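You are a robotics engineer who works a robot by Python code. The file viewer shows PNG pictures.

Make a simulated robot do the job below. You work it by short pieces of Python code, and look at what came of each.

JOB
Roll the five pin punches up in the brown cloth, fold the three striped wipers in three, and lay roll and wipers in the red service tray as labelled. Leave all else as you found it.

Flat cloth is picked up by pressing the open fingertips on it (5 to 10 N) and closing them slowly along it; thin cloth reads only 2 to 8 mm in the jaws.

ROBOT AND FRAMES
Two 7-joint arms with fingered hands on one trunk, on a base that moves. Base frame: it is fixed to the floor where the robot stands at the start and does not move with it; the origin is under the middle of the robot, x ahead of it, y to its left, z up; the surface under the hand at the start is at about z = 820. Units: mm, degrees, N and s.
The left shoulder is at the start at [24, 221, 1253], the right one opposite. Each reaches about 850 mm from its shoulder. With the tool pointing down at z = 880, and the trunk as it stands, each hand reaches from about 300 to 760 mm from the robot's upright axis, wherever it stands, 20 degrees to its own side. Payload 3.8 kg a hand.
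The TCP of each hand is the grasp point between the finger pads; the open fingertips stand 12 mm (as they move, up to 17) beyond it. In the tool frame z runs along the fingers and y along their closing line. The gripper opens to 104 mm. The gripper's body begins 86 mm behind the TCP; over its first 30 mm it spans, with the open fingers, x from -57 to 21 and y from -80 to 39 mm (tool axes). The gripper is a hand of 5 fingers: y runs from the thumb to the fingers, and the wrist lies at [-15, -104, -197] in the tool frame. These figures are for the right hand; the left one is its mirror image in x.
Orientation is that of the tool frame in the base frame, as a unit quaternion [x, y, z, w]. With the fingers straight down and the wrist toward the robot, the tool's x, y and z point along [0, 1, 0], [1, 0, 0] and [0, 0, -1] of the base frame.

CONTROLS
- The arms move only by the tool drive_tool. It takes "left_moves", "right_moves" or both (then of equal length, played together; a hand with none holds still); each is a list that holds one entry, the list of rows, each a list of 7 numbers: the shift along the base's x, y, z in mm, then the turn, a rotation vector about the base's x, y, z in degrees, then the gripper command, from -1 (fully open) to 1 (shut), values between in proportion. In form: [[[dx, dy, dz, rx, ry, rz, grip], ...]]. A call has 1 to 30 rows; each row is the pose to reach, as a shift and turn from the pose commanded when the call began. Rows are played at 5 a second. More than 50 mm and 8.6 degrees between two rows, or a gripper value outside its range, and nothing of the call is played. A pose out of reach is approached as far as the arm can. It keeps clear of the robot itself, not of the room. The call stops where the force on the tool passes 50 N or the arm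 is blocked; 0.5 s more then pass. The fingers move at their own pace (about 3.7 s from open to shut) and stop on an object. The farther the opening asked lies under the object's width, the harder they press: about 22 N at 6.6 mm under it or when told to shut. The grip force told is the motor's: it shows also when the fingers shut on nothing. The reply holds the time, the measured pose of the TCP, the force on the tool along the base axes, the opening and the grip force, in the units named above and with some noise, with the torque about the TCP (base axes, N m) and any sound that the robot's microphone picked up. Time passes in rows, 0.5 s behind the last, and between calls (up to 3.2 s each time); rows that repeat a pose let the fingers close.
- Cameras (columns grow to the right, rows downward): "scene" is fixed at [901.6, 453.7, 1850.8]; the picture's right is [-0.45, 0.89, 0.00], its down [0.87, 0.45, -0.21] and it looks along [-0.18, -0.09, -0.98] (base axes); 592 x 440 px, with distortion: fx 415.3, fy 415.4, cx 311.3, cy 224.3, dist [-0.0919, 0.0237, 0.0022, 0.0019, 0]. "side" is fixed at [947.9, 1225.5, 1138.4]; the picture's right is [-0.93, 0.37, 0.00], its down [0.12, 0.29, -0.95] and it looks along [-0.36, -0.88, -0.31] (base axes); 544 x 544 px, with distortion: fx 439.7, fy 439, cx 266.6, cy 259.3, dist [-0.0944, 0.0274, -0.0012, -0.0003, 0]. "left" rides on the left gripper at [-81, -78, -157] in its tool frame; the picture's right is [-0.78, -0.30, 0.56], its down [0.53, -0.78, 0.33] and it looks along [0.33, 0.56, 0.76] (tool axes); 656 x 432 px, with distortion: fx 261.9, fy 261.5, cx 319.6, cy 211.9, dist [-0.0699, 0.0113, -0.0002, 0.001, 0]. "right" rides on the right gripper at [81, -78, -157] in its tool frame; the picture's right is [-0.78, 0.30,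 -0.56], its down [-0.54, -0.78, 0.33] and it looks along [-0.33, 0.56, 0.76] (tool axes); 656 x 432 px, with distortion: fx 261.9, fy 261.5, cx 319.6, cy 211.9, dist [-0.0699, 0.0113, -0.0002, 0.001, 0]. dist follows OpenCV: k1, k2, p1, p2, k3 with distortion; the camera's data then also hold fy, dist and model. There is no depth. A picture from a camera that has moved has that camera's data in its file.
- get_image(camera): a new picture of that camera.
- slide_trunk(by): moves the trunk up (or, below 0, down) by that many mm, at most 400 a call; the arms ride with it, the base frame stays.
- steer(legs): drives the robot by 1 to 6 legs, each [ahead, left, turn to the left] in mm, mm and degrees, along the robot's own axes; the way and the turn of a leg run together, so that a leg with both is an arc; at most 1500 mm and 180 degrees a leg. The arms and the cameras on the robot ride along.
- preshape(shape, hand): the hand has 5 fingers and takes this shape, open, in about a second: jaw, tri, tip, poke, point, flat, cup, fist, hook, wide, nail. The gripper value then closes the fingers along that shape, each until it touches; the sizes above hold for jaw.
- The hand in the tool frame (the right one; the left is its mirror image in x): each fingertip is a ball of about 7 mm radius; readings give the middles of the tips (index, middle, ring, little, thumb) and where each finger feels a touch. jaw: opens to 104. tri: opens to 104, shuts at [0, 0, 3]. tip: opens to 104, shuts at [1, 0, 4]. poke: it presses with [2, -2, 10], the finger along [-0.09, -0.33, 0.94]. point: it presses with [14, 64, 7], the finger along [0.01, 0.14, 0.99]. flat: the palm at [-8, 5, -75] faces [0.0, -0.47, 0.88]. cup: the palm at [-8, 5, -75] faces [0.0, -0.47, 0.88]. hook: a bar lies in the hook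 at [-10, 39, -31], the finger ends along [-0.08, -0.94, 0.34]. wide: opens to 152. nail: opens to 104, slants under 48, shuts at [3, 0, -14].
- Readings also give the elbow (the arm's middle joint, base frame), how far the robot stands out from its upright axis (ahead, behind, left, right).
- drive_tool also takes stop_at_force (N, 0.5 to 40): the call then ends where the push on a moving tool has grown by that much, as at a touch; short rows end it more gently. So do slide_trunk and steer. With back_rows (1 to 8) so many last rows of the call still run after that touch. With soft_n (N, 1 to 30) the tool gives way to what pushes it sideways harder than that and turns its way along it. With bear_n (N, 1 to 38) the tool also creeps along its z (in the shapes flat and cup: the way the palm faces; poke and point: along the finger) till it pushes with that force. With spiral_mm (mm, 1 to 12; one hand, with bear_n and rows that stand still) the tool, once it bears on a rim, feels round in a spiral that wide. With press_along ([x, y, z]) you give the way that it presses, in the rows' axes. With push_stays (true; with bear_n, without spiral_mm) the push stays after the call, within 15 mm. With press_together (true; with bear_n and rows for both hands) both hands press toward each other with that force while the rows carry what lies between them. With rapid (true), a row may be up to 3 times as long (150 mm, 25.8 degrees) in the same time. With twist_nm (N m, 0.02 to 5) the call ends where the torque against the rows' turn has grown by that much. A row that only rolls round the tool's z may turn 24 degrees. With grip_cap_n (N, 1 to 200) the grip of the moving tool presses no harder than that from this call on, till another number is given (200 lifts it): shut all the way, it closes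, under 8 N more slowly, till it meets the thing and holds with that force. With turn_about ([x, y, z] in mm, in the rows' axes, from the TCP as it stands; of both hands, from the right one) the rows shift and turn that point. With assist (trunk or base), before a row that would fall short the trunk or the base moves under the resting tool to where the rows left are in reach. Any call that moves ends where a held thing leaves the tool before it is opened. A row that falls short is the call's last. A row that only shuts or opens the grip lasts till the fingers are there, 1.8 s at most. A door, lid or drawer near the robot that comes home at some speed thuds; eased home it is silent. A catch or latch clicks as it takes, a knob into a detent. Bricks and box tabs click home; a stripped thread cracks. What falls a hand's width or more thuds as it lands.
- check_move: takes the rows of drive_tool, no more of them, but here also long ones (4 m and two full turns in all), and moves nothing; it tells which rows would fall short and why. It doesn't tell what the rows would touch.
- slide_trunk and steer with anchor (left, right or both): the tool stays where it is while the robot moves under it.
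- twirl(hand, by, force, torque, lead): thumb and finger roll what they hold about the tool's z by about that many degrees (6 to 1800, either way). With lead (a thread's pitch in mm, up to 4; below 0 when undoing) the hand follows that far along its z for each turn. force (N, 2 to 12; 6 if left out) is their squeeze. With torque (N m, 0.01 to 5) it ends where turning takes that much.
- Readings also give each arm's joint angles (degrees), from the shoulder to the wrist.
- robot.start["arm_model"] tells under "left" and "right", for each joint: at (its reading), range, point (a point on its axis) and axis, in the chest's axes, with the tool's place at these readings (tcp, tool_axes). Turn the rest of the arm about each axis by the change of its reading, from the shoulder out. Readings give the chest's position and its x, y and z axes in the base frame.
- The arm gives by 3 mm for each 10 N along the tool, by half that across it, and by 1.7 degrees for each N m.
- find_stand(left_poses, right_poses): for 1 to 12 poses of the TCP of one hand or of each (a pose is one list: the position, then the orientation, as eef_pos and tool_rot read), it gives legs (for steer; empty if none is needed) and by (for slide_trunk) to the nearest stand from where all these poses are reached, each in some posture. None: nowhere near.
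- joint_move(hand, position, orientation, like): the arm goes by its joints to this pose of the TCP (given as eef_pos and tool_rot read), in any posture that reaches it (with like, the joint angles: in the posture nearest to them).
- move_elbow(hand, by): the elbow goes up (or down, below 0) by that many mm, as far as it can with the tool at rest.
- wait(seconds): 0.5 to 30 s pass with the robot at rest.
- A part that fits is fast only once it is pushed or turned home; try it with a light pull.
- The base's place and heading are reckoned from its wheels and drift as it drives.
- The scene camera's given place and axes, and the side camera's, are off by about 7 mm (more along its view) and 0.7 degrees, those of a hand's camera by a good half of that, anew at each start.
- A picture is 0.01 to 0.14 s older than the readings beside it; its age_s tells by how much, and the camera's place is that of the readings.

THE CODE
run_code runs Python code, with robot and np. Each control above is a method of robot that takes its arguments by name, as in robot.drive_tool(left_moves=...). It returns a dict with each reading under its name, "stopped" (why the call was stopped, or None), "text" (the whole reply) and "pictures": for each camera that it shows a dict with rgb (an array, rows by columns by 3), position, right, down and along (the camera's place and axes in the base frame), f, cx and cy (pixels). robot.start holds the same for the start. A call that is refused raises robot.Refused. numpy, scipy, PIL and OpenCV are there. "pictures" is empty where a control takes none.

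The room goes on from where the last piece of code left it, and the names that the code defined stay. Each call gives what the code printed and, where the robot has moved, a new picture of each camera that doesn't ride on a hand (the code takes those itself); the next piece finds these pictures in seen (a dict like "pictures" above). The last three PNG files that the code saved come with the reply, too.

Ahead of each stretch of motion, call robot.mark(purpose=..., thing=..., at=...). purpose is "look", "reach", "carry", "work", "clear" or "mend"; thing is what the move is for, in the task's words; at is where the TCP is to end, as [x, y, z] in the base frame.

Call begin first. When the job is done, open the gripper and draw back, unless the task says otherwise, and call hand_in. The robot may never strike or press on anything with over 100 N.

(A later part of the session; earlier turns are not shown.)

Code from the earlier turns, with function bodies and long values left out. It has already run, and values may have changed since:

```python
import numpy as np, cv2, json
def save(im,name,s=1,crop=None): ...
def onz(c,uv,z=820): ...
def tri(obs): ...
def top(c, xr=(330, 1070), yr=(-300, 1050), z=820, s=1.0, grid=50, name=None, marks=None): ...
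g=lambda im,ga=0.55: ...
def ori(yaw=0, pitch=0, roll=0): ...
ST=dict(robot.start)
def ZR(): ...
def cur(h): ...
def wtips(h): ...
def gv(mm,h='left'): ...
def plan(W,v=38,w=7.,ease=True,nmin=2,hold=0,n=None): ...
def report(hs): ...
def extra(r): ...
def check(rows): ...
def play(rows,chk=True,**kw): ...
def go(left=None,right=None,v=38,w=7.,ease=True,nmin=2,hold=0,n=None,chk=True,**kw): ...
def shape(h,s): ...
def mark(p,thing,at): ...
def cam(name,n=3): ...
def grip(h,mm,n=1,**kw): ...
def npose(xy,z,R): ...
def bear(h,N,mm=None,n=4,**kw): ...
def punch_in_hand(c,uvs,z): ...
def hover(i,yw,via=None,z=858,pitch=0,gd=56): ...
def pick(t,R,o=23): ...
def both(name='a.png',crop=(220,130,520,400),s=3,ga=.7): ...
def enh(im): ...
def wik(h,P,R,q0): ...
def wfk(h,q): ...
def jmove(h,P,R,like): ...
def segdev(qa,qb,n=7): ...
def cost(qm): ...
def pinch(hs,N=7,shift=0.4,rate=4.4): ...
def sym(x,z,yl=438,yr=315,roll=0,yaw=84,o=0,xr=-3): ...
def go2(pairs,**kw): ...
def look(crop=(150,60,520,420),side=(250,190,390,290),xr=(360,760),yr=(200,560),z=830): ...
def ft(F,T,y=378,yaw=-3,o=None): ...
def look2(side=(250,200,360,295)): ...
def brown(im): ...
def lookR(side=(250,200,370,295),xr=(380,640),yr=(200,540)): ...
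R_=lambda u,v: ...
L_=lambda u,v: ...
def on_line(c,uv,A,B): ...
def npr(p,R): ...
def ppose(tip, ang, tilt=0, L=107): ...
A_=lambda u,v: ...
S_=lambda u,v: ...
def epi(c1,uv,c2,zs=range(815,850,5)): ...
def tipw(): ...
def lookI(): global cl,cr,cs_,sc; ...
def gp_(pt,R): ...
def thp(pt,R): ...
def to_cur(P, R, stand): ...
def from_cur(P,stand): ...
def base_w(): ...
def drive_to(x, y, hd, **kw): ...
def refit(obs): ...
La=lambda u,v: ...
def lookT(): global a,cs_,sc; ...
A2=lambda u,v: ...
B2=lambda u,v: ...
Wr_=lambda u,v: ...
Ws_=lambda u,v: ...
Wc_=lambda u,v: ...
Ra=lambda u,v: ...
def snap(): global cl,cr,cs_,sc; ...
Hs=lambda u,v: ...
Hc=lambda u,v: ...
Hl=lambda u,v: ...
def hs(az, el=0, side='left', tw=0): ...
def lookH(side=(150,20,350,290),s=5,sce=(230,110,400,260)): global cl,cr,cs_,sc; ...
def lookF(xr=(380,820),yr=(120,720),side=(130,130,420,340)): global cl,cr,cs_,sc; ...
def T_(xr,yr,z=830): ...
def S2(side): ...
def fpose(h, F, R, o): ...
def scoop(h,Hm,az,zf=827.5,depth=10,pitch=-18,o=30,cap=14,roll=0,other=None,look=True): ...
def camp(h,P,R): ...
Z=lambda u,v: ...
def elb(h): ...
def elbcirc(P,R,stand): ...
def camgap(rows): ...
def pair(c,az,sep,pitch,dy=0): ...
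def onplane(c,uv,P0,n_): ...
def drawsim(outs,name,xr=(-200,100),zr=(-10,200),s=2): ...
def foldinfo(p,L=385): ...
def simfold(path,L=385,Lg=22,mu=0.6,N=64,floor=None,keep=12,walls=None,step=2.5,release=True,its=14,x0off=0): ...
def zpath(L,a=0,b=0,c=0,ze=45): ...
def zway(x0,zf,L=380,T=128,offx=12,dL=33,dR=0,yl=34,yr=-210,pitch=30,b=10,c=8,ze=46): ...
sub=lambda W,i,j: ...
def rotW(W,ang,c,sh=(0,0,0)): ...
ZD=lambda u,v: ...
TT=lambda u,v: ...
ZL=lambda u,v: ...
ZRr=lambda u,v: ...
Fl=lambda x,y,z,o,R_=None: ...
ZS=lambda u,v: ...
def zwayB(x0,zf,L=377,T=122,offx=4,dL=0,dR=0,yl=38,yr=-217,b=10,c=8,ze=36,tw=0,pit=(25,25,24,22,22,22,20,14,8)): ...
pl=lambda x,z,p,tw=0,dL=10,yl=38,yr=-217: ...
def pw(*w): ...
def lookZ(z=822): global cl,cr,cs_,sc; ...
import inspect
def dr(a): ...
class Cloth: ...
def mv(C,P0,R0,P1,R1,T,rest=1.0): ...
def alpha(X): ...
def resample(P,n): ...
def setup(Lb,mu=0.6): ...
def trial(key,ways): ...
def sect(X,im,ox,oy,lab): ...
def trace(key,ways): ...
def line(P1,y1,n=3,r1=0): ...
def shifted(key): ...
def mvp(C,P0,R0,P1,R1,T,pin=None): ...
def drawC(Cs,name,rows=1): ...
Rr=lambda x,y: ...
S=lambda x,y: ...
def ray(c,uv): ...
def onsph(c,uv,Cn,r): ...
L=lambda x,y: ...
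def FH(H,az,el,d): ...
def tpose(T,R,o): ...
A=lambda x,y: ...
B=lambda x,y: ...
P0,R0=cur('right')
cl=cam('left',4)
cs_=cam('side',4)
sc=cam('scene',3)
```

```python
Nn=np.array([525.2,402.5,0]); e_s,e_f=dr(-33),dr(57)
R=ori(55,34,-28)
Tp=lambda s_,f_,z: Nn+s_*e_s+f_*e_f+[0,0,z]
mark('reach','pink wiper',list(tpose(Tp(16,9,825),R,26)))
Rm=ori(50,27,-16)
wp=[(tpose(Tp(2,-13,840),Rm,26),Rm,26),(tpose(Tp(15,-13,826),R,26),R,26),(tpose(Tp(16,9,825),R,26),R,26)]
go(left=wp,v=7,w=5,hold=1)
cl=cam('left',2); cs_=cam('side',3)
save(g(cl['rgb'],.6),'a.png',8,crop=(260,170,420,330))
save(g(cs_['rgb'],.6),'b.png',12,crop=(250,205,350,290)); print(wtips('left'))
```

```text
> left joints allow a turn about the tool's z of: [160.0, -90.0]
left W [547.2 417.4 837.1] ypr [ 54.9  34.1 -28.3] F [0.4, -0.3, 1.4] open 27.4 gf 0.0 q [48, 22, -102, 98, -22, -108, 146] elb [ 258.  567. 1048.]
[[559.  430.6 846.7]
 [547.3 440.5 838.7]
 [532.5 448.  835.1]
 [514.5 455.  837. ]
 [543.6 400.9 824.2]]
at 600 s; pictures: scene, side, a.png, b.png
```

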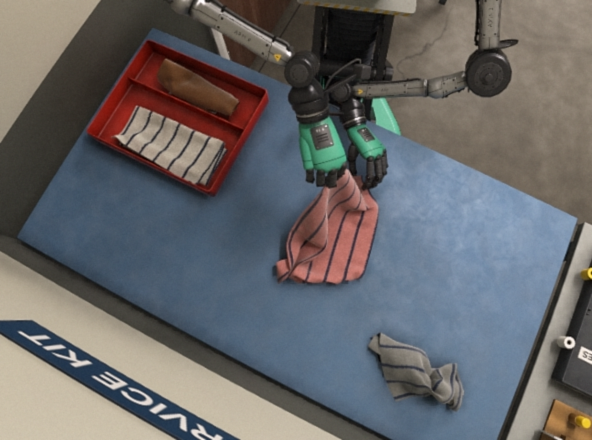

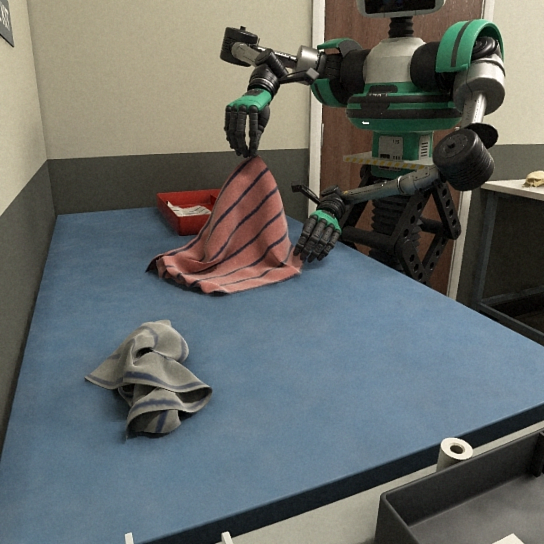

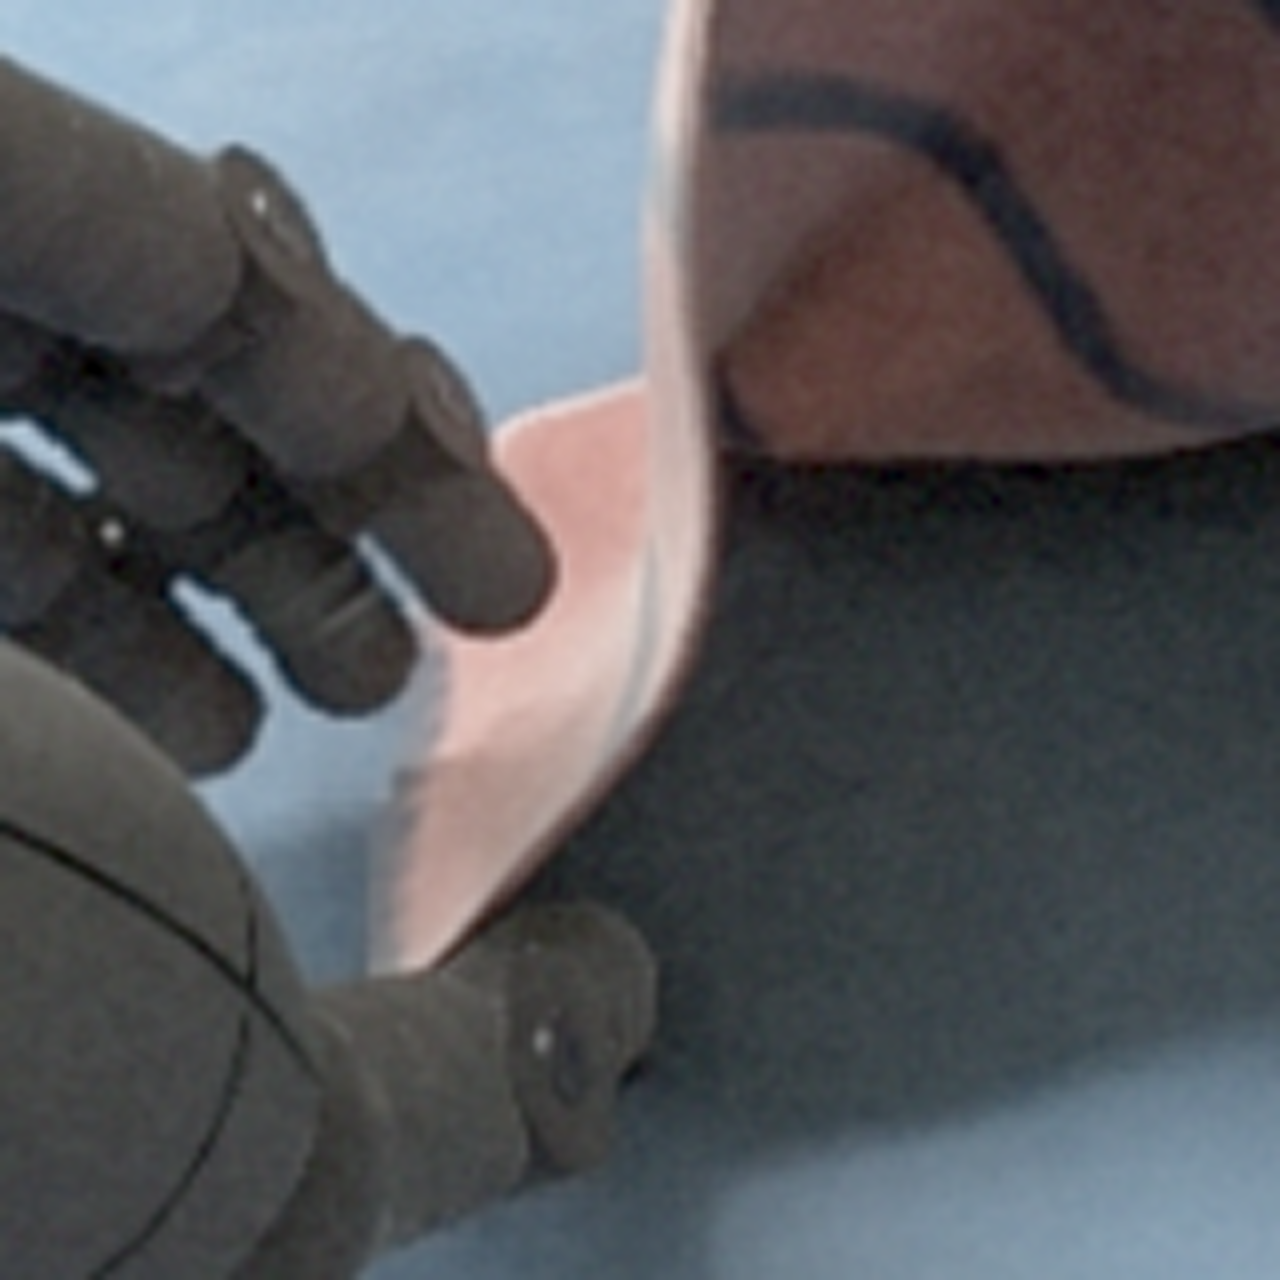

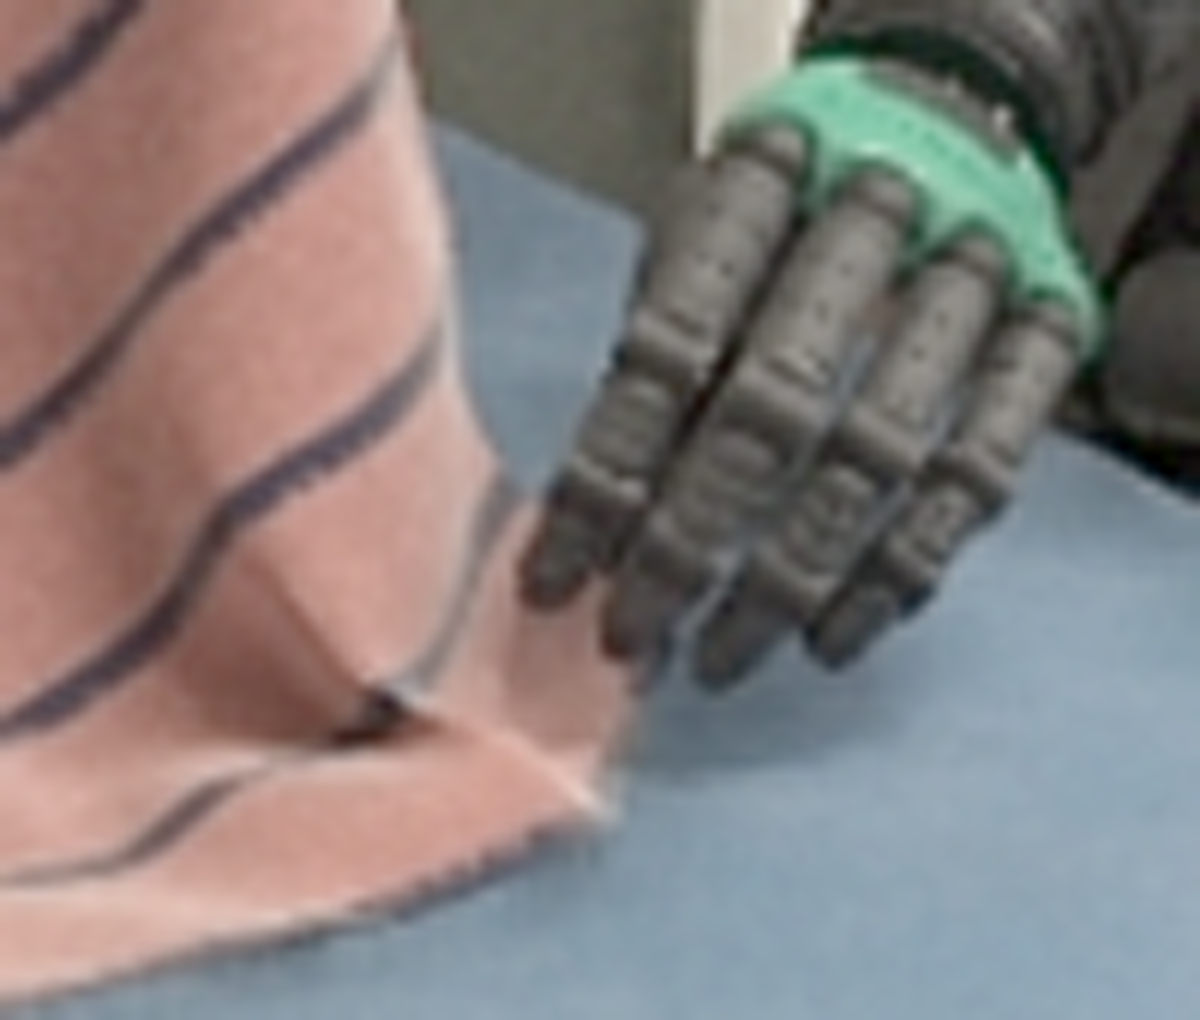

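```python
P0,_=cur('left')
go(left=[(P0-7*e_f+[0,0,3],R,0)],n=7,ease=False,hold=3,grip_cap_n=14)
cl=cam('left',2); cs_=cam('side',3)
save(g(cl['rgb'],.6),'a.png',8,crop=(260,170,420,330))
save(g(cs_['rgb'],.6),'b.png',12,crop=(250,205,350,290)); print(wtips('left'),ST['left_fingertips'])
```

```text
> left_mean force: [0.49, -0.06, 1.34]
  > right_mean force: [0.85, 0.14, 0.4]
  > left joints allow a turn about the tool's z of: [160.0, -90.0]
left W [543.4 411.9 840.1] ypr [ 54.9  34.3 -28.2] F [0.3, -0.2, 1.6] open 0.0 gf 13.6 q [39, 23, -92, 99, -32, -106, 138] elb [ 226.  558. 1020.]
[[552.3 414.5 841.4]
 [539.3 421.1 832.8]
 [524.2 425.4 827.4]
 [505.7 432.6 831.5]
 [542.5 404.2 832.5]] [[-5.8, 5.1, 5.4], [11.0, 2.9, 4.8], [26.7, -0.1, 0.1], [41.7, 3.1, -13.1], [0.3, -10.4, 3.2]]
at 602 s; pictures: scene, side, a.png, b.png
```

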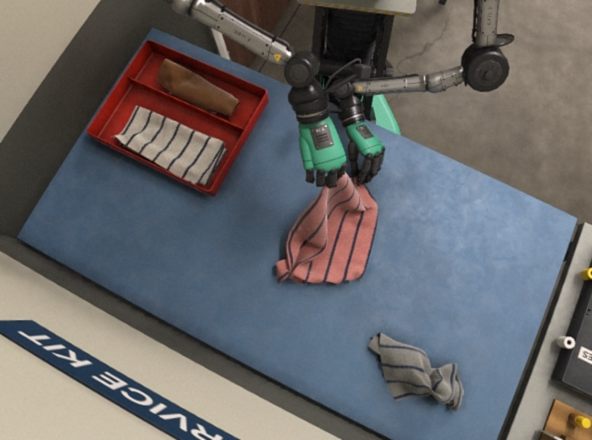

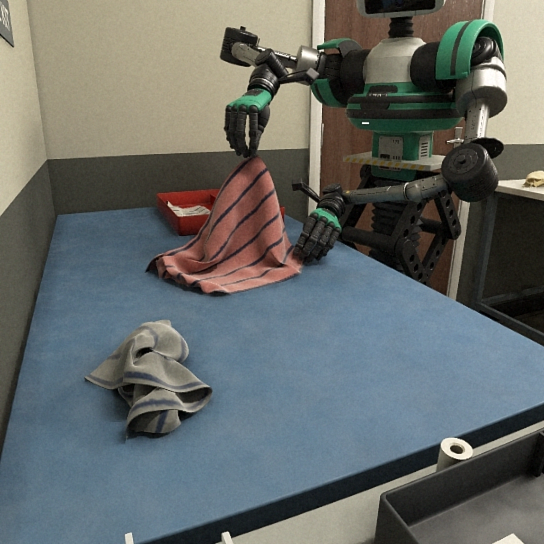

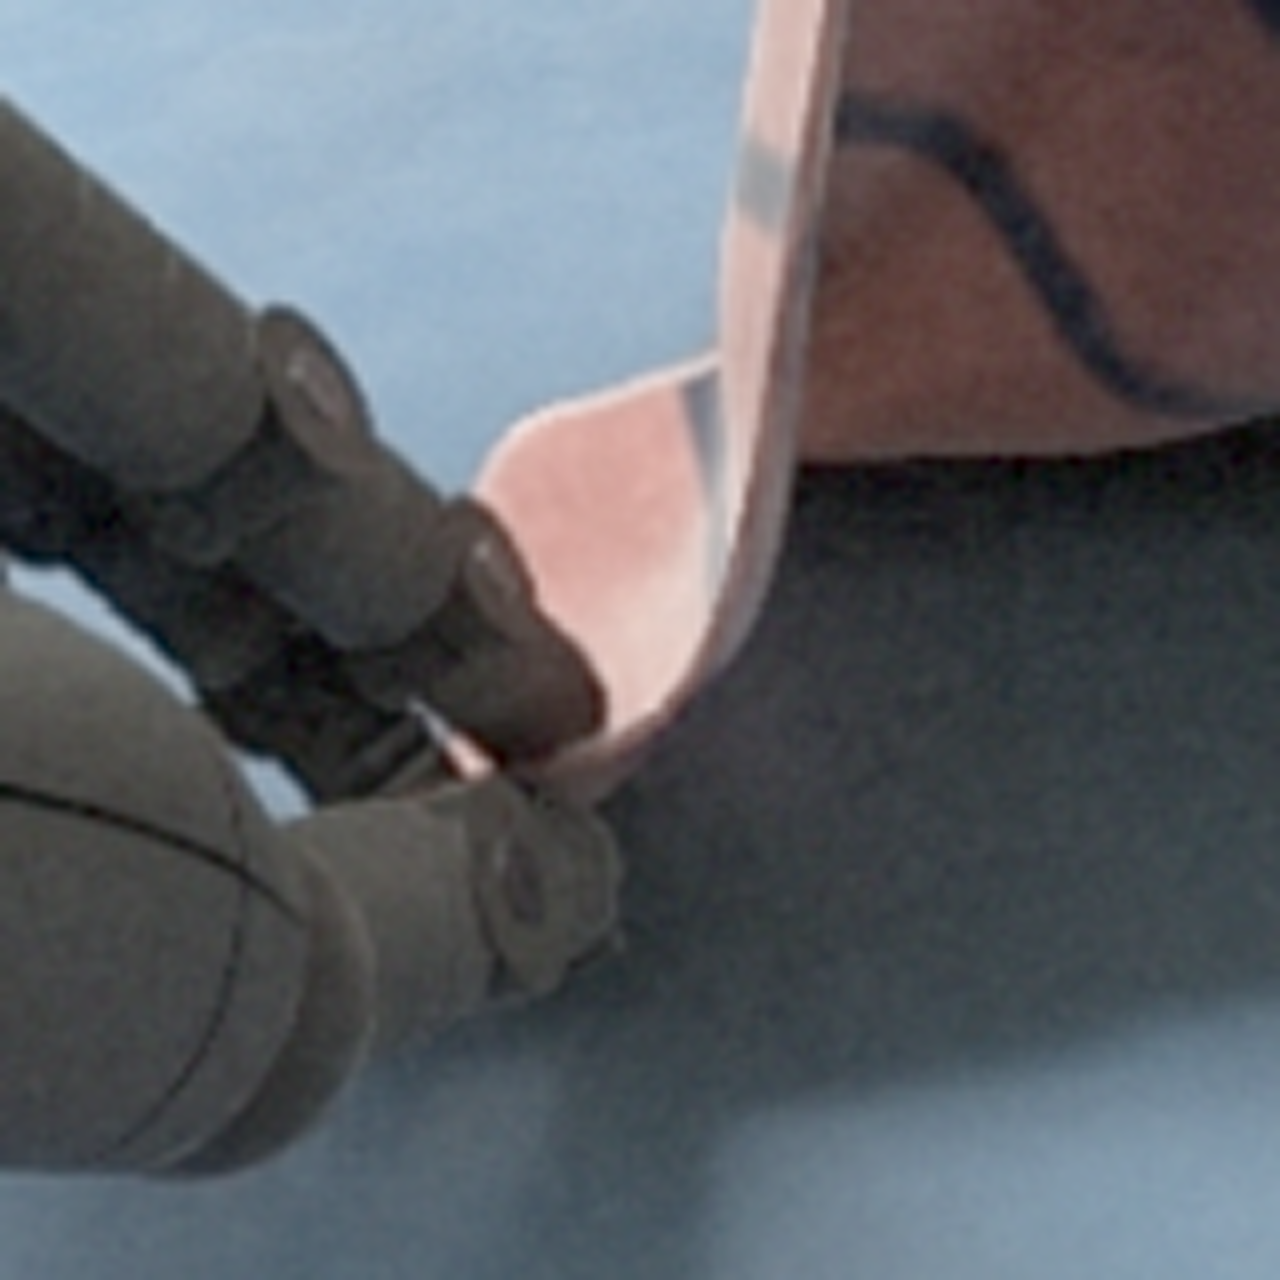

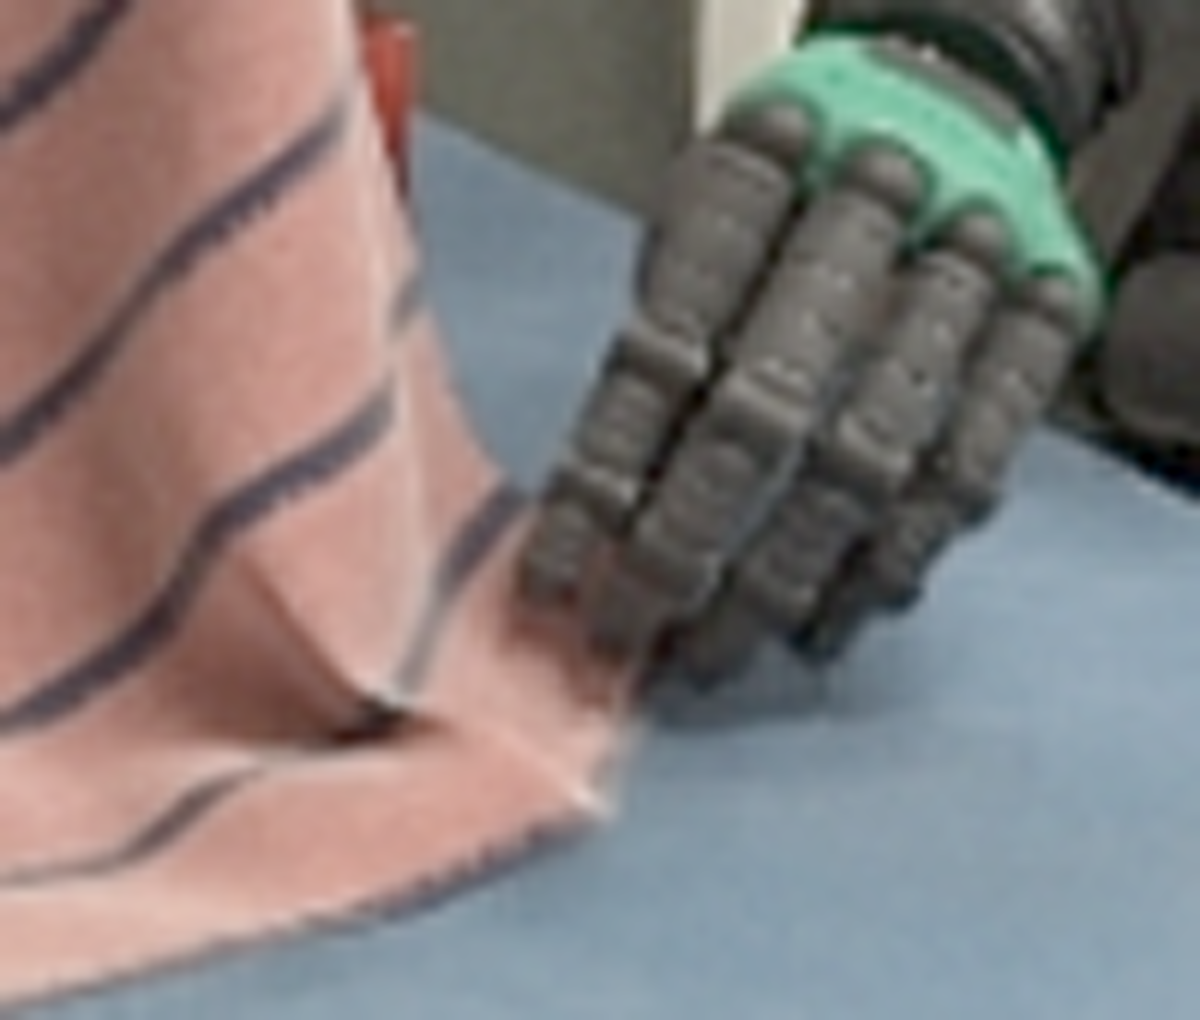

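```python
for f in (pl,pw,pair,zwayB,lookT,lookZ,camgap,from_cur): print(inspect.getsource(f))
mark('carry','pink wiper',[520,410,1120])
wl=[([540,416,870],ori(54,32,-24),None),([525,425,980],ori(52,26,-10),None),([520,412,1120],ori(50,20,0),None)]
wr=[([642,358,1056],ori(45,10),None),([690,300,1075],ori(48,15),None),([710,268,1120],ori(52,20),None)]
rows=plan({'left':wl,'right':wr},v=20,w=6,hold=2)
print(camgap(rows)); play(rows)
lookF(xr=(440,900),yr=(180,600),side=(130,90,400,320))
```

```text
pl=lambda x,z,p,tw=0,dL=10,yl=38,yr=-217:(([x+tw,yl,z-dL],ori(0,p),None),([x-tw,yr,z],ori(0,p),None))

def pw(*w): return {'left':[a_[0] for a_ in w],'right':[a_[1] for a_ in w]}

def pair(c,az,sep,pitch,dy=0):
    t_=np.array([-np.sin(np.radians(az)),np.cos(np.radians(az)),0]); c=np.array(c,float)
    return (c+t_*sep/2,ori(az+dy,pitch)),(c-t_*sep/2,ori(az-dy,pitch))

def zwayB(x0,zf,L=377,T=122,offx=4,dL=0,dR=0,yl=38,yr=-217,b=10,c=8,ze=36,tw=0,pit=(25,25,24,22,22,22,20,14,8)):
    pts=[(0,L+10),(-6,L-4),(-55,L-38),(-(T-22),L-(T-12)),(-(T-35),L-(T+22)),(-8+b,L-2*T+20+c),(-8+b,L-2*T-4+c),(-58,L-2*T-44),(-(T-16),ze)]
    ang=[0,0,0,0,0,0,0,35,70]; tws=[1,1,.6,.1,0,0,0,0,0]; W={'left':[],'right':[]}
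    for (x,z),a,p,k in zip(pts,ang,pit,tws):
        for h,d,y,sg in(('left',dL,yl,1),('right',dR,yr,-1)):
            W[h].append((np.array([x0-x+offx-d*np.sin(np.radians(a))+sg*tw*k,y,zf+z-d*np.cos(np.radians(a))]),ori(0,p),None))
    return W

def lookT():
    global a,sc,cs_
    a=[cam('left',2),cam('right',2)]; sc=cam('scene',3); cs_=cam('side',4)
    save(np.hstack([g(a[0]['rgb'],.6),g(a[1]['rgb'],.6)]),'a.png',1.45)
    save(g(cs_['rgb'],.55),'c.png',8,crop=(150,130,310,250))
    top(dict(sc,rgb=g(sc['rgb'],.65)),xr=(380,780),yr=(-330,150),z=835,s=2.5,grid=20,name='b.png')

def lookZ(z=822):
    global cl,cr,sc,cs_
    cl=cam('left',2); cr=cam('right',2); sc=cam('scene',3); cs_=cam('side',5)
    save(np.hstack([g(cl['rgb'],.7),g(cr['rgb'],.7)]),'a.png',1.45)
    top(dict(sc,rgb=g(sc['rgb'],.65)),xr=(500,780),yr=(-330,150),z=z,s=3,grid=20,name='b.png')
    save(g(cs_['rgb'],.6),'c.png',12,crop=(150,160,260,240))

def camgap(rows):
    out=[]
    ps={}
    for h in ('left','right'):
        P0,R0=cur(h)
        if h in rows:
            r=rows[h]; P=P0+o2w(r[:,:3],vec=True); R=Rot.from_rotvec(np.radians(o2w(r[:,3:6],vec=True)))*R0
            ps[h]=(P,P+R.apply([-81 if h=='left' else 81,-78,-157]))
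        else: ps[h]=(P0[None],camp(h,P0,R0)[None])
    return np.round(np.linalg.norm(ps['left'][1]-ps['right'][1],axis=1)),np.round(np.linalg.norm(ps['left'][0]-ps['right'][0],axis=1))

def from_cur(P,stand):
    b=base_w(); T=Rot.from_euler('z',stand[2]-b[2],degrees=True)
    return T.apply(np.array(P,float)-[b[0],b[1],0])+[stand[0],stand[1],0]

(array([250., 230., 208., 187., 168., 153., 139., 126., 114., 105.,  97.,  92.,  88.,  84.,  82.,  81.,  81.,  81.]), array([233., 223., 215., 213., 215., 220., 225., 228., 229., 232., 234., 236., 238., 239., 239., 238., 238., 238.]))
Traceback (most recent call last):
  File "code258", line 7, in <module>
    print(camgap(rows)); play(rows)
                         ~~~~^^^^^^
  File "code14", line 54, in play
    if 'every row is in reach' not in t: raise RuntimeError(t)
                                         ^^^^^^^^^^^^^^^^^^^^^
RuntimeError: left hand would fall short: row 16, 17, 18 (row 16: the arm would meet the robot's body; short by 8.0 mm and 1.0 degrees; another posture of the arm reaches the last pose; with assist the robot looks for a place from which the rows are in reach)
at 602 s; pictures: scene, side
```

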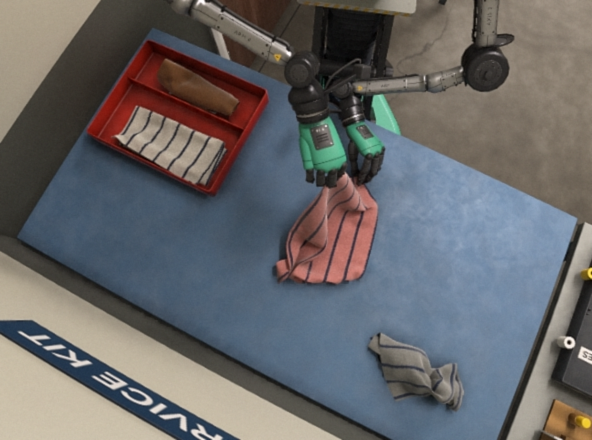

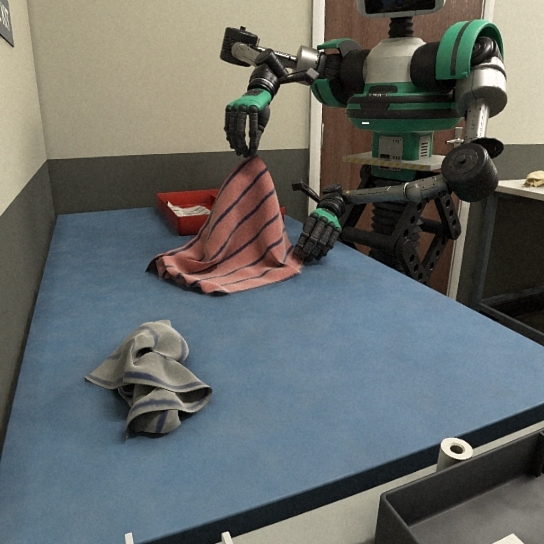

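```python
mark('carry','pink wiper',[575,450,1130])
wl=[([545,420,870],ori(52,32,-24),None),([555,440,985],ori(46,24,-10),None),([575,450,1130],ori(40,16,0),None)]
wr=[([648,362,1056],ori(45,10),None),([712,315,1080],ori(48,15),None),([755,290,1130],ori(52,20),None)]
rows=plan({'left':wl,'right':wr},v=20,w=6,hold=2)
print(camgap(rows)); play(rows)
lookF(xr=(440,900),yr=(180,600),side=(110,90,400,320))
```

```text
(array([250., 231., 210., 190., 172., 156., 143., 131., 121., 113., 107., 104., 102., 102., 104., 105., 106., 106., 106.]), array([233., 224., 216., 212., 212., 214., 218., 221., 223., 225., 228., 231., 234., 237., 239., 241., 241., 241., 241.]))
  > left_mean force: [0.22, -0.33, 0.3]
  > right_mean force: [0.76, 0.05, 0.55]
  > left joints allow a turn about the tool's z of: [250.0, -80.0]
  > right joints allow a turn about the tool's z of: [0.0, 0.0]
left W [ 574.7  449.4 1130.5] ypr [40.2 15.7  0.4] F [0.3, -0.3, 0.5] open 0.0 gf 13.8 q [78, 33, -68, 121, 30, -115, 85] elb [ 297.  634. 1192.]
right W [ 755.5  289.8 1130.7] ypr [52.  19.8  0. ] F [0.9, 0.2, 0.5] open 0.0 gf 14.1 q [116, 50, -114, 98, 85, -27, 22] elb [ 494. -125. 1319.]
at 607 s; pictures: scene, side, a.png, b.png, c.png
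```

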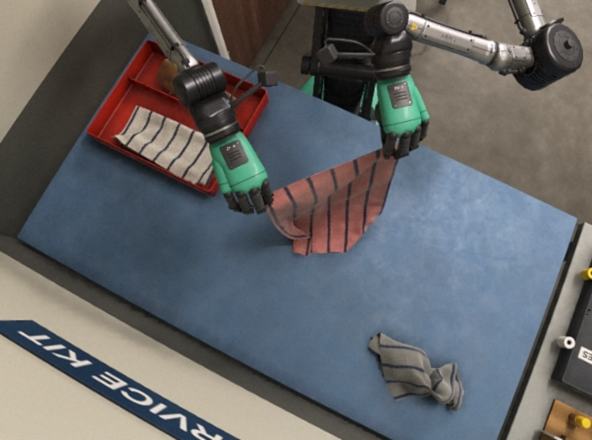

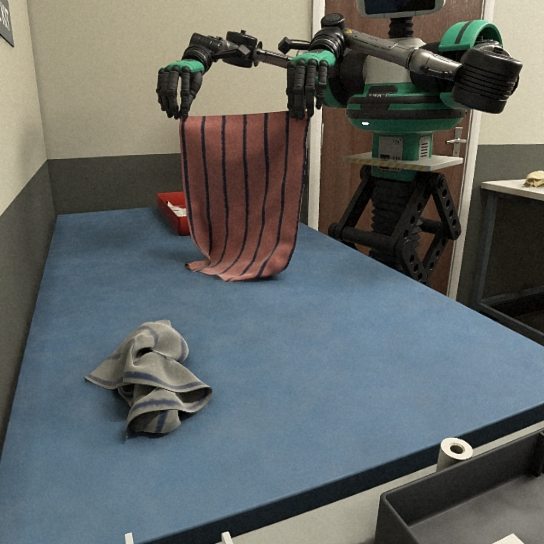

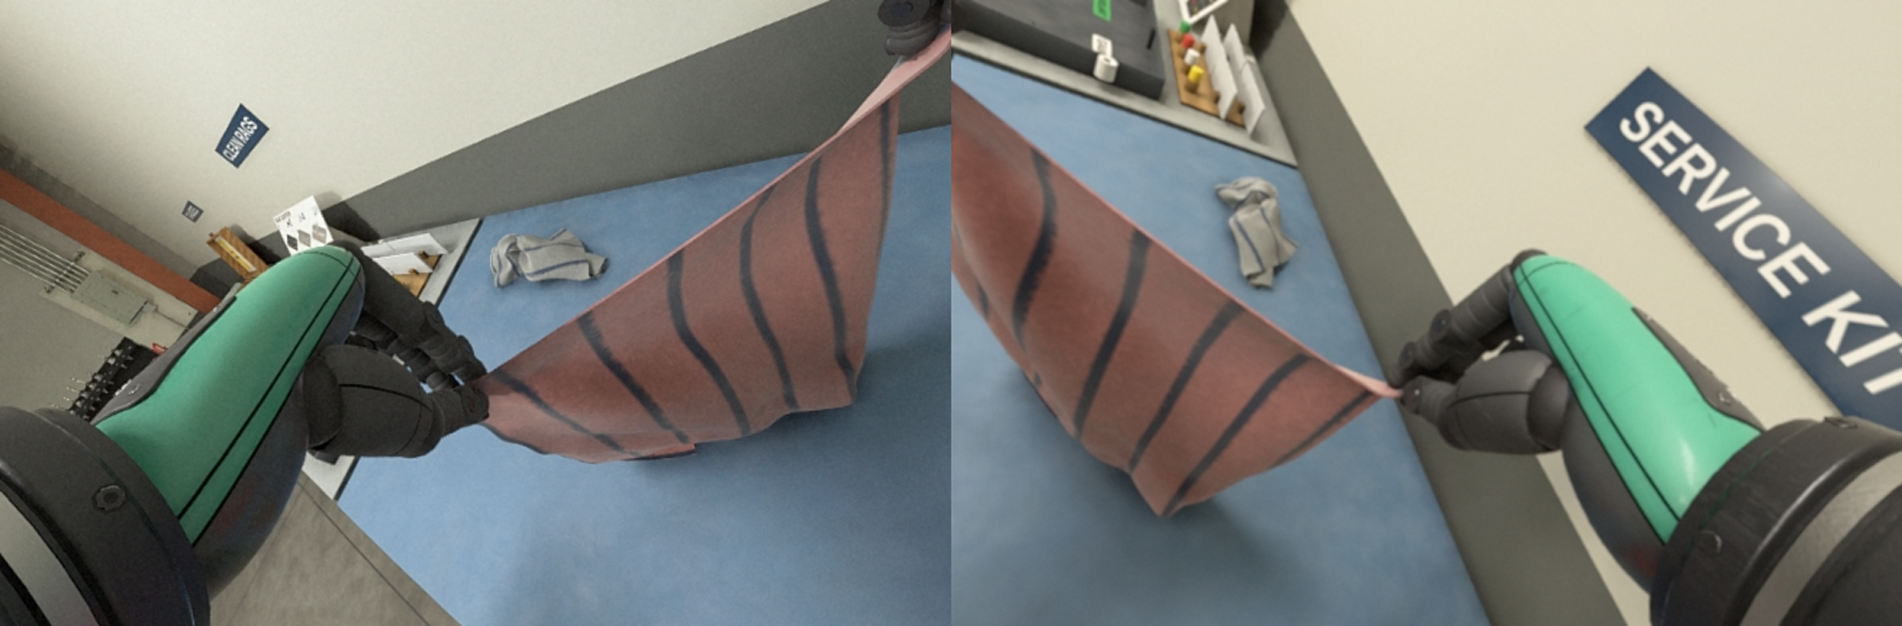

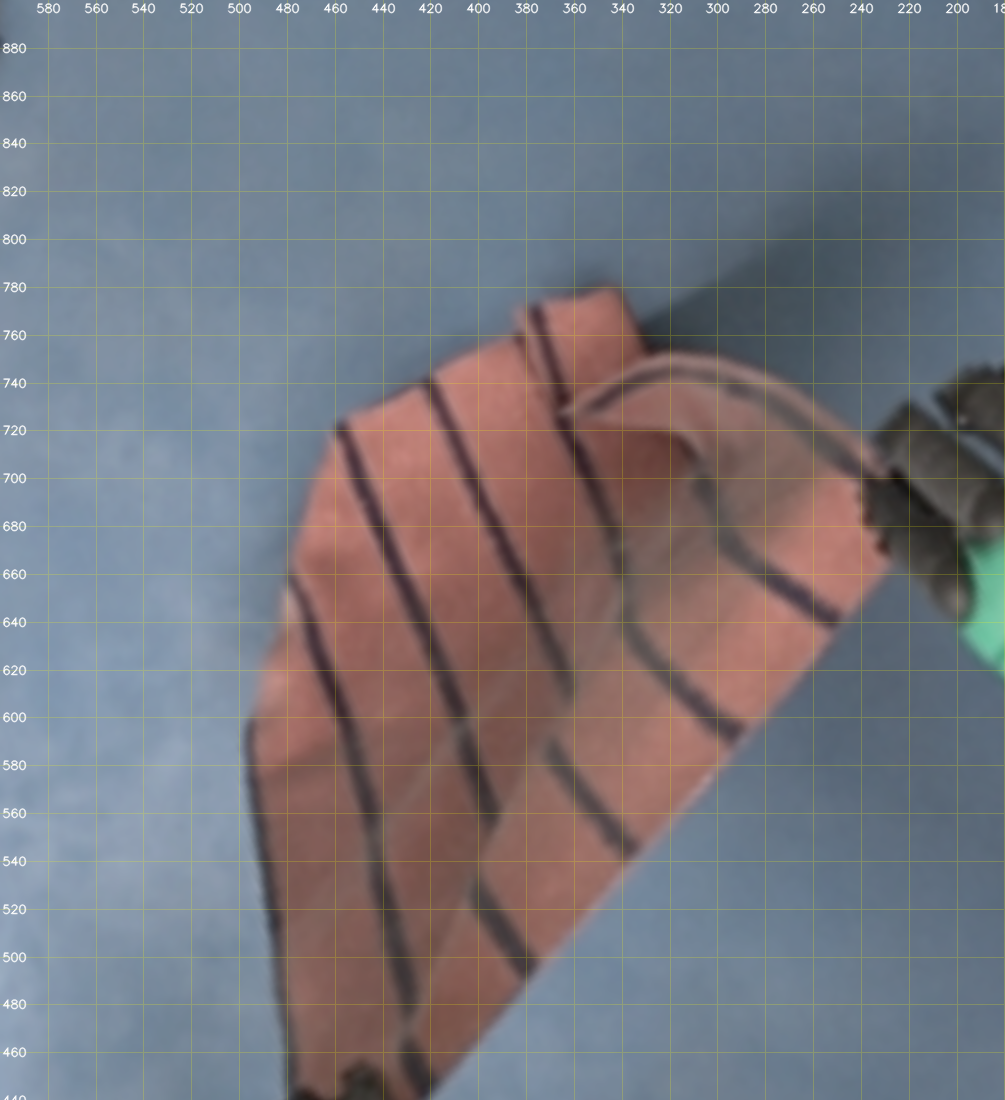

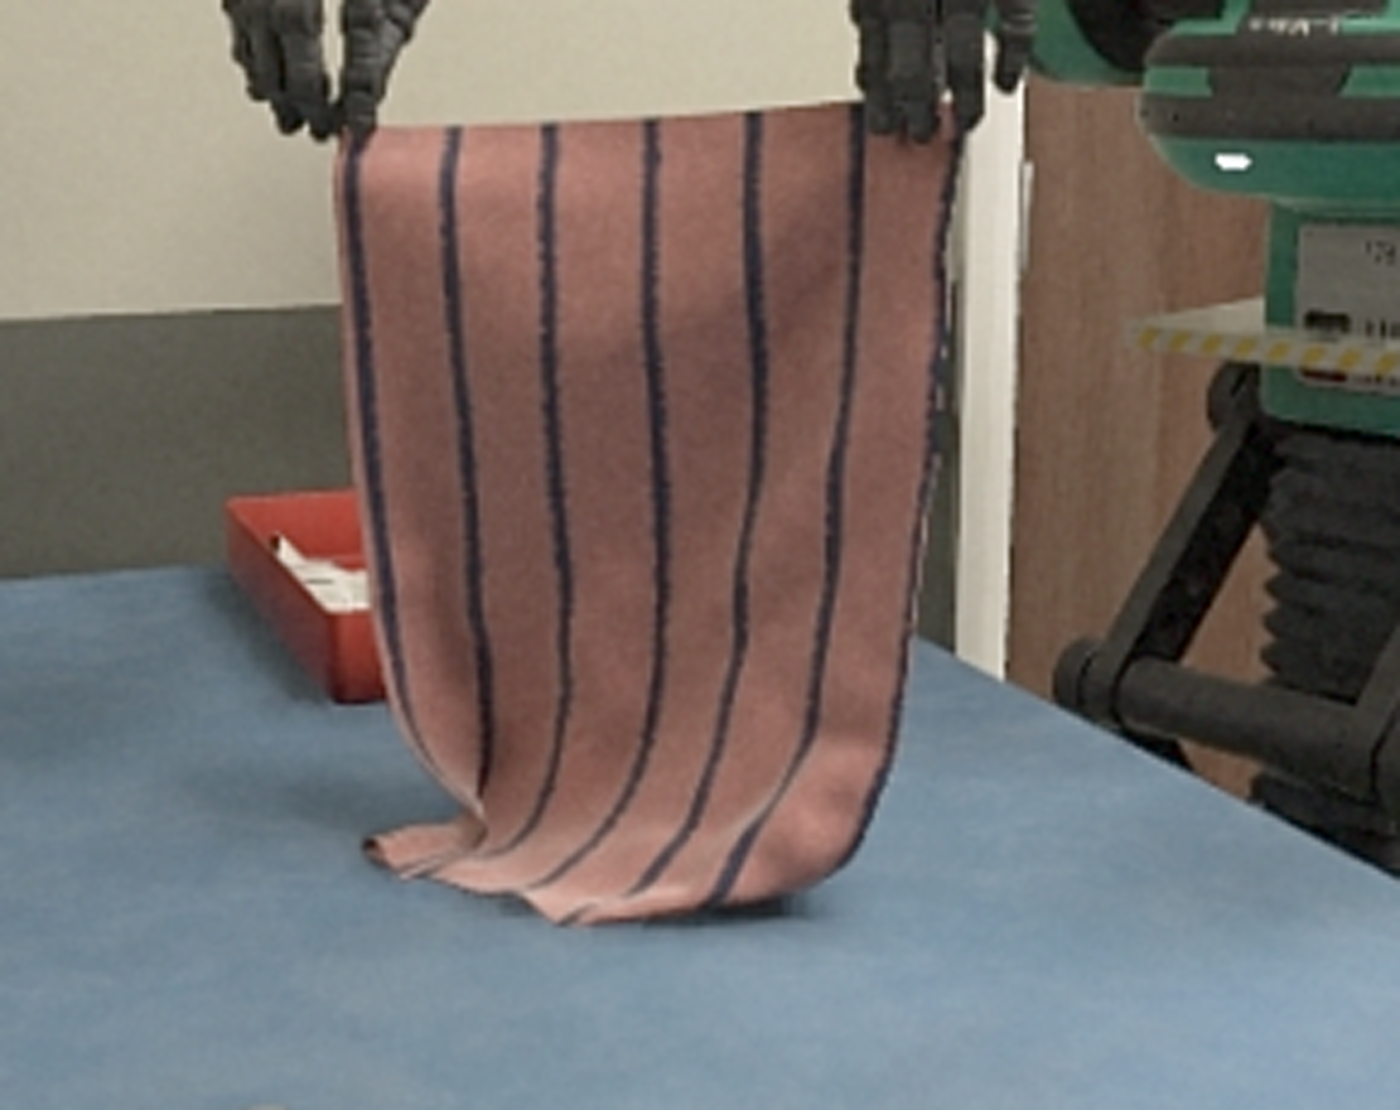

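```python
TSn=(149.,211.,-34.7)
def plT(x,z,p,tw=0,dL=0,yl=32,yr=-206,ty=-8): return (([x+tw,yl,z-dL],ori(ty,p),None),([x-tw,yr,z],ori(0,p),None))
def tocur(w): return tuple((*to_cur(np.array(P,float),R,TSn),o) for P,R,o in w)
seq=[plT(590,1285,25),plT(525,1250,25),plT(574,1203,25),plT(666,1174,22),plT(722,1085,20),plT(610,976,18),plT(535,945,15),plT(630,930,15),plT(709,862,18)]
for n_ in (1,2,5,9):
    rows=plan(pw(*[tocur(w) for w in seq[:n_]]),v=44,w=8,ease=False)
    print(n_,len(rows['left']),check(rows) if len(rows['left'])<=30 else 'long',camgap(rows)[0].min(),camgap(rows)[1].max())
print(tocur(seq[0]))
```

```text
1 4 every row is in reach 96.0 240.0
2 9 every row is in reach 95.0 239.0
5 20 every row is in reach 95.0 239.0
9 36 long 93.0 239.0
((array([ 560.1,  450.9, 1285. ]), Rotation.from_matrix(array([[-0.7,  0.6,  0.3],
                            [ 0.7,  0.6,  0.3],
                            [ 0. ,  0.4, -0.9]])), None), (array([ 748.6,  305.5, 1285. ]), Rotation.from_matrix(array([[-0.8,  0.6,  0.3],
                            [ 0.6,  0.7,  0.3],
                            [ 0. ,  0.4, -0.9]])), None))
at 607 s; pictures: scene, side
```

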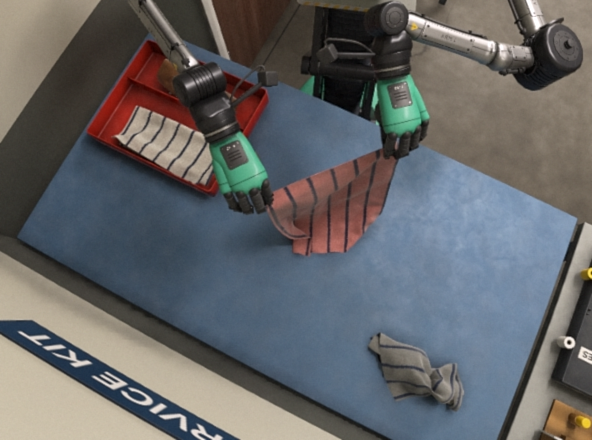

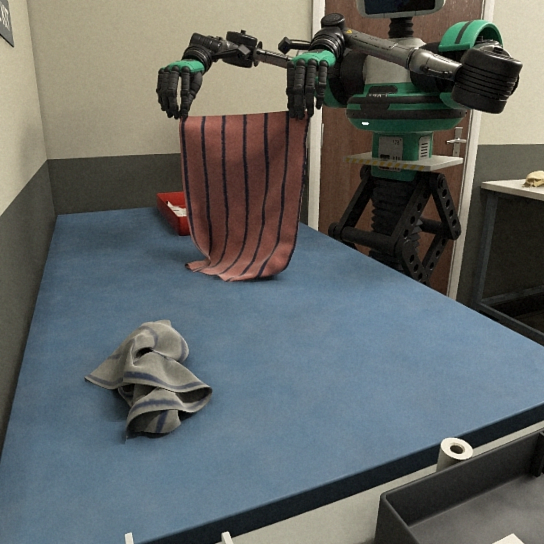

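```python
print(base_w())
print(cur('left')[0],cur('right')[0])
snap()
save(sc['rgb'],'a.png',2)
save(cs_['rgb'],'b.png',2)
```

```text
[149.  211.1  17.6]
[ 574.7  449.4 1130.5] [ 755.5  289.8 1130.7]
at 607 s; pictures: a.png, b.png
```

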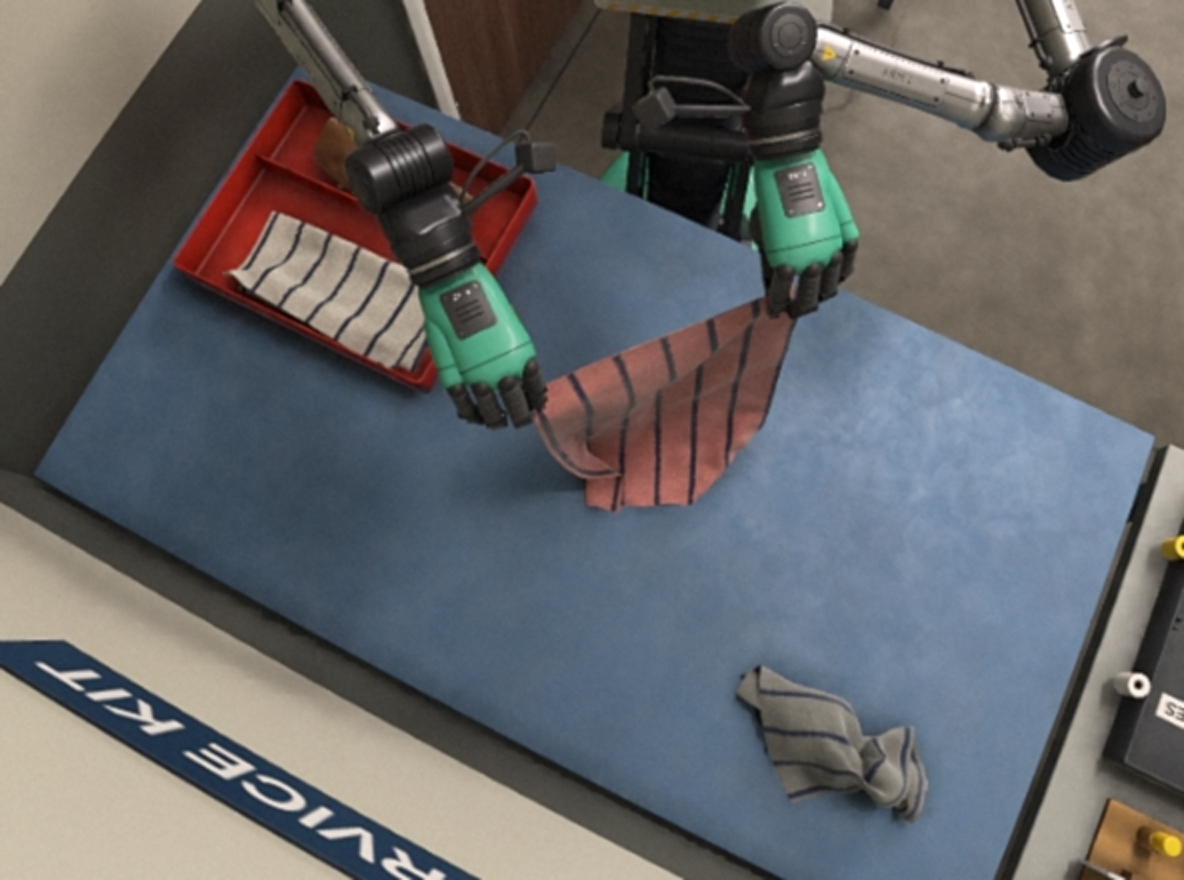

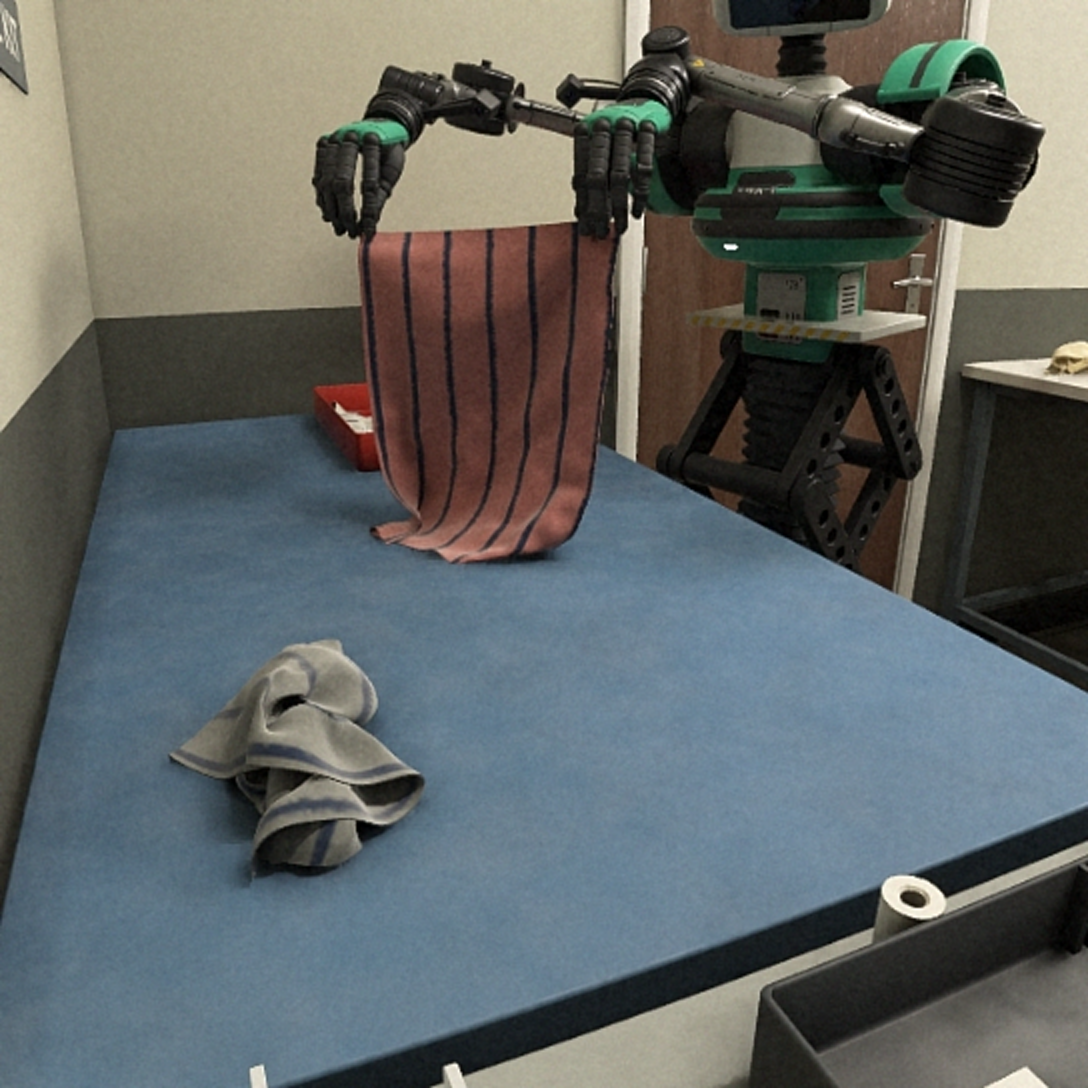

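```python
W=pw(tocur(plT(590,1285,25)))
print(W)
rows=plan(W,v=22,w=6)
print(len(rows['left']),check(rows)); print(camgap(rows))
```

```text
{'left': [(array([ 560.1,  450.9, 1285. ]), Rotation.from_matrix(array([[-0.7,  0.6,  0.3],
                            [ 0.7,  0.6,  0.3],
                            [ 0. ,  0.4, -0.9]])), None)], 'right': [(array([ 748.6,  305.5, 1285. ]), Rotation.from_matrix(array([[-0.8,  0.6,  0.3],
                            [ 0.6,  0.7,  0.3],
                            [ 0. ,  0.4, -0.9]])), None)]}
9 every row is in reach
(array([104., 103., 102., 101.,  99.,  98.,  98.,  97.,  96.]), array([241., 241., 240., 240., 239., 239., 238., 238., 238.]))
at 607 s; pictures: scene, side
```

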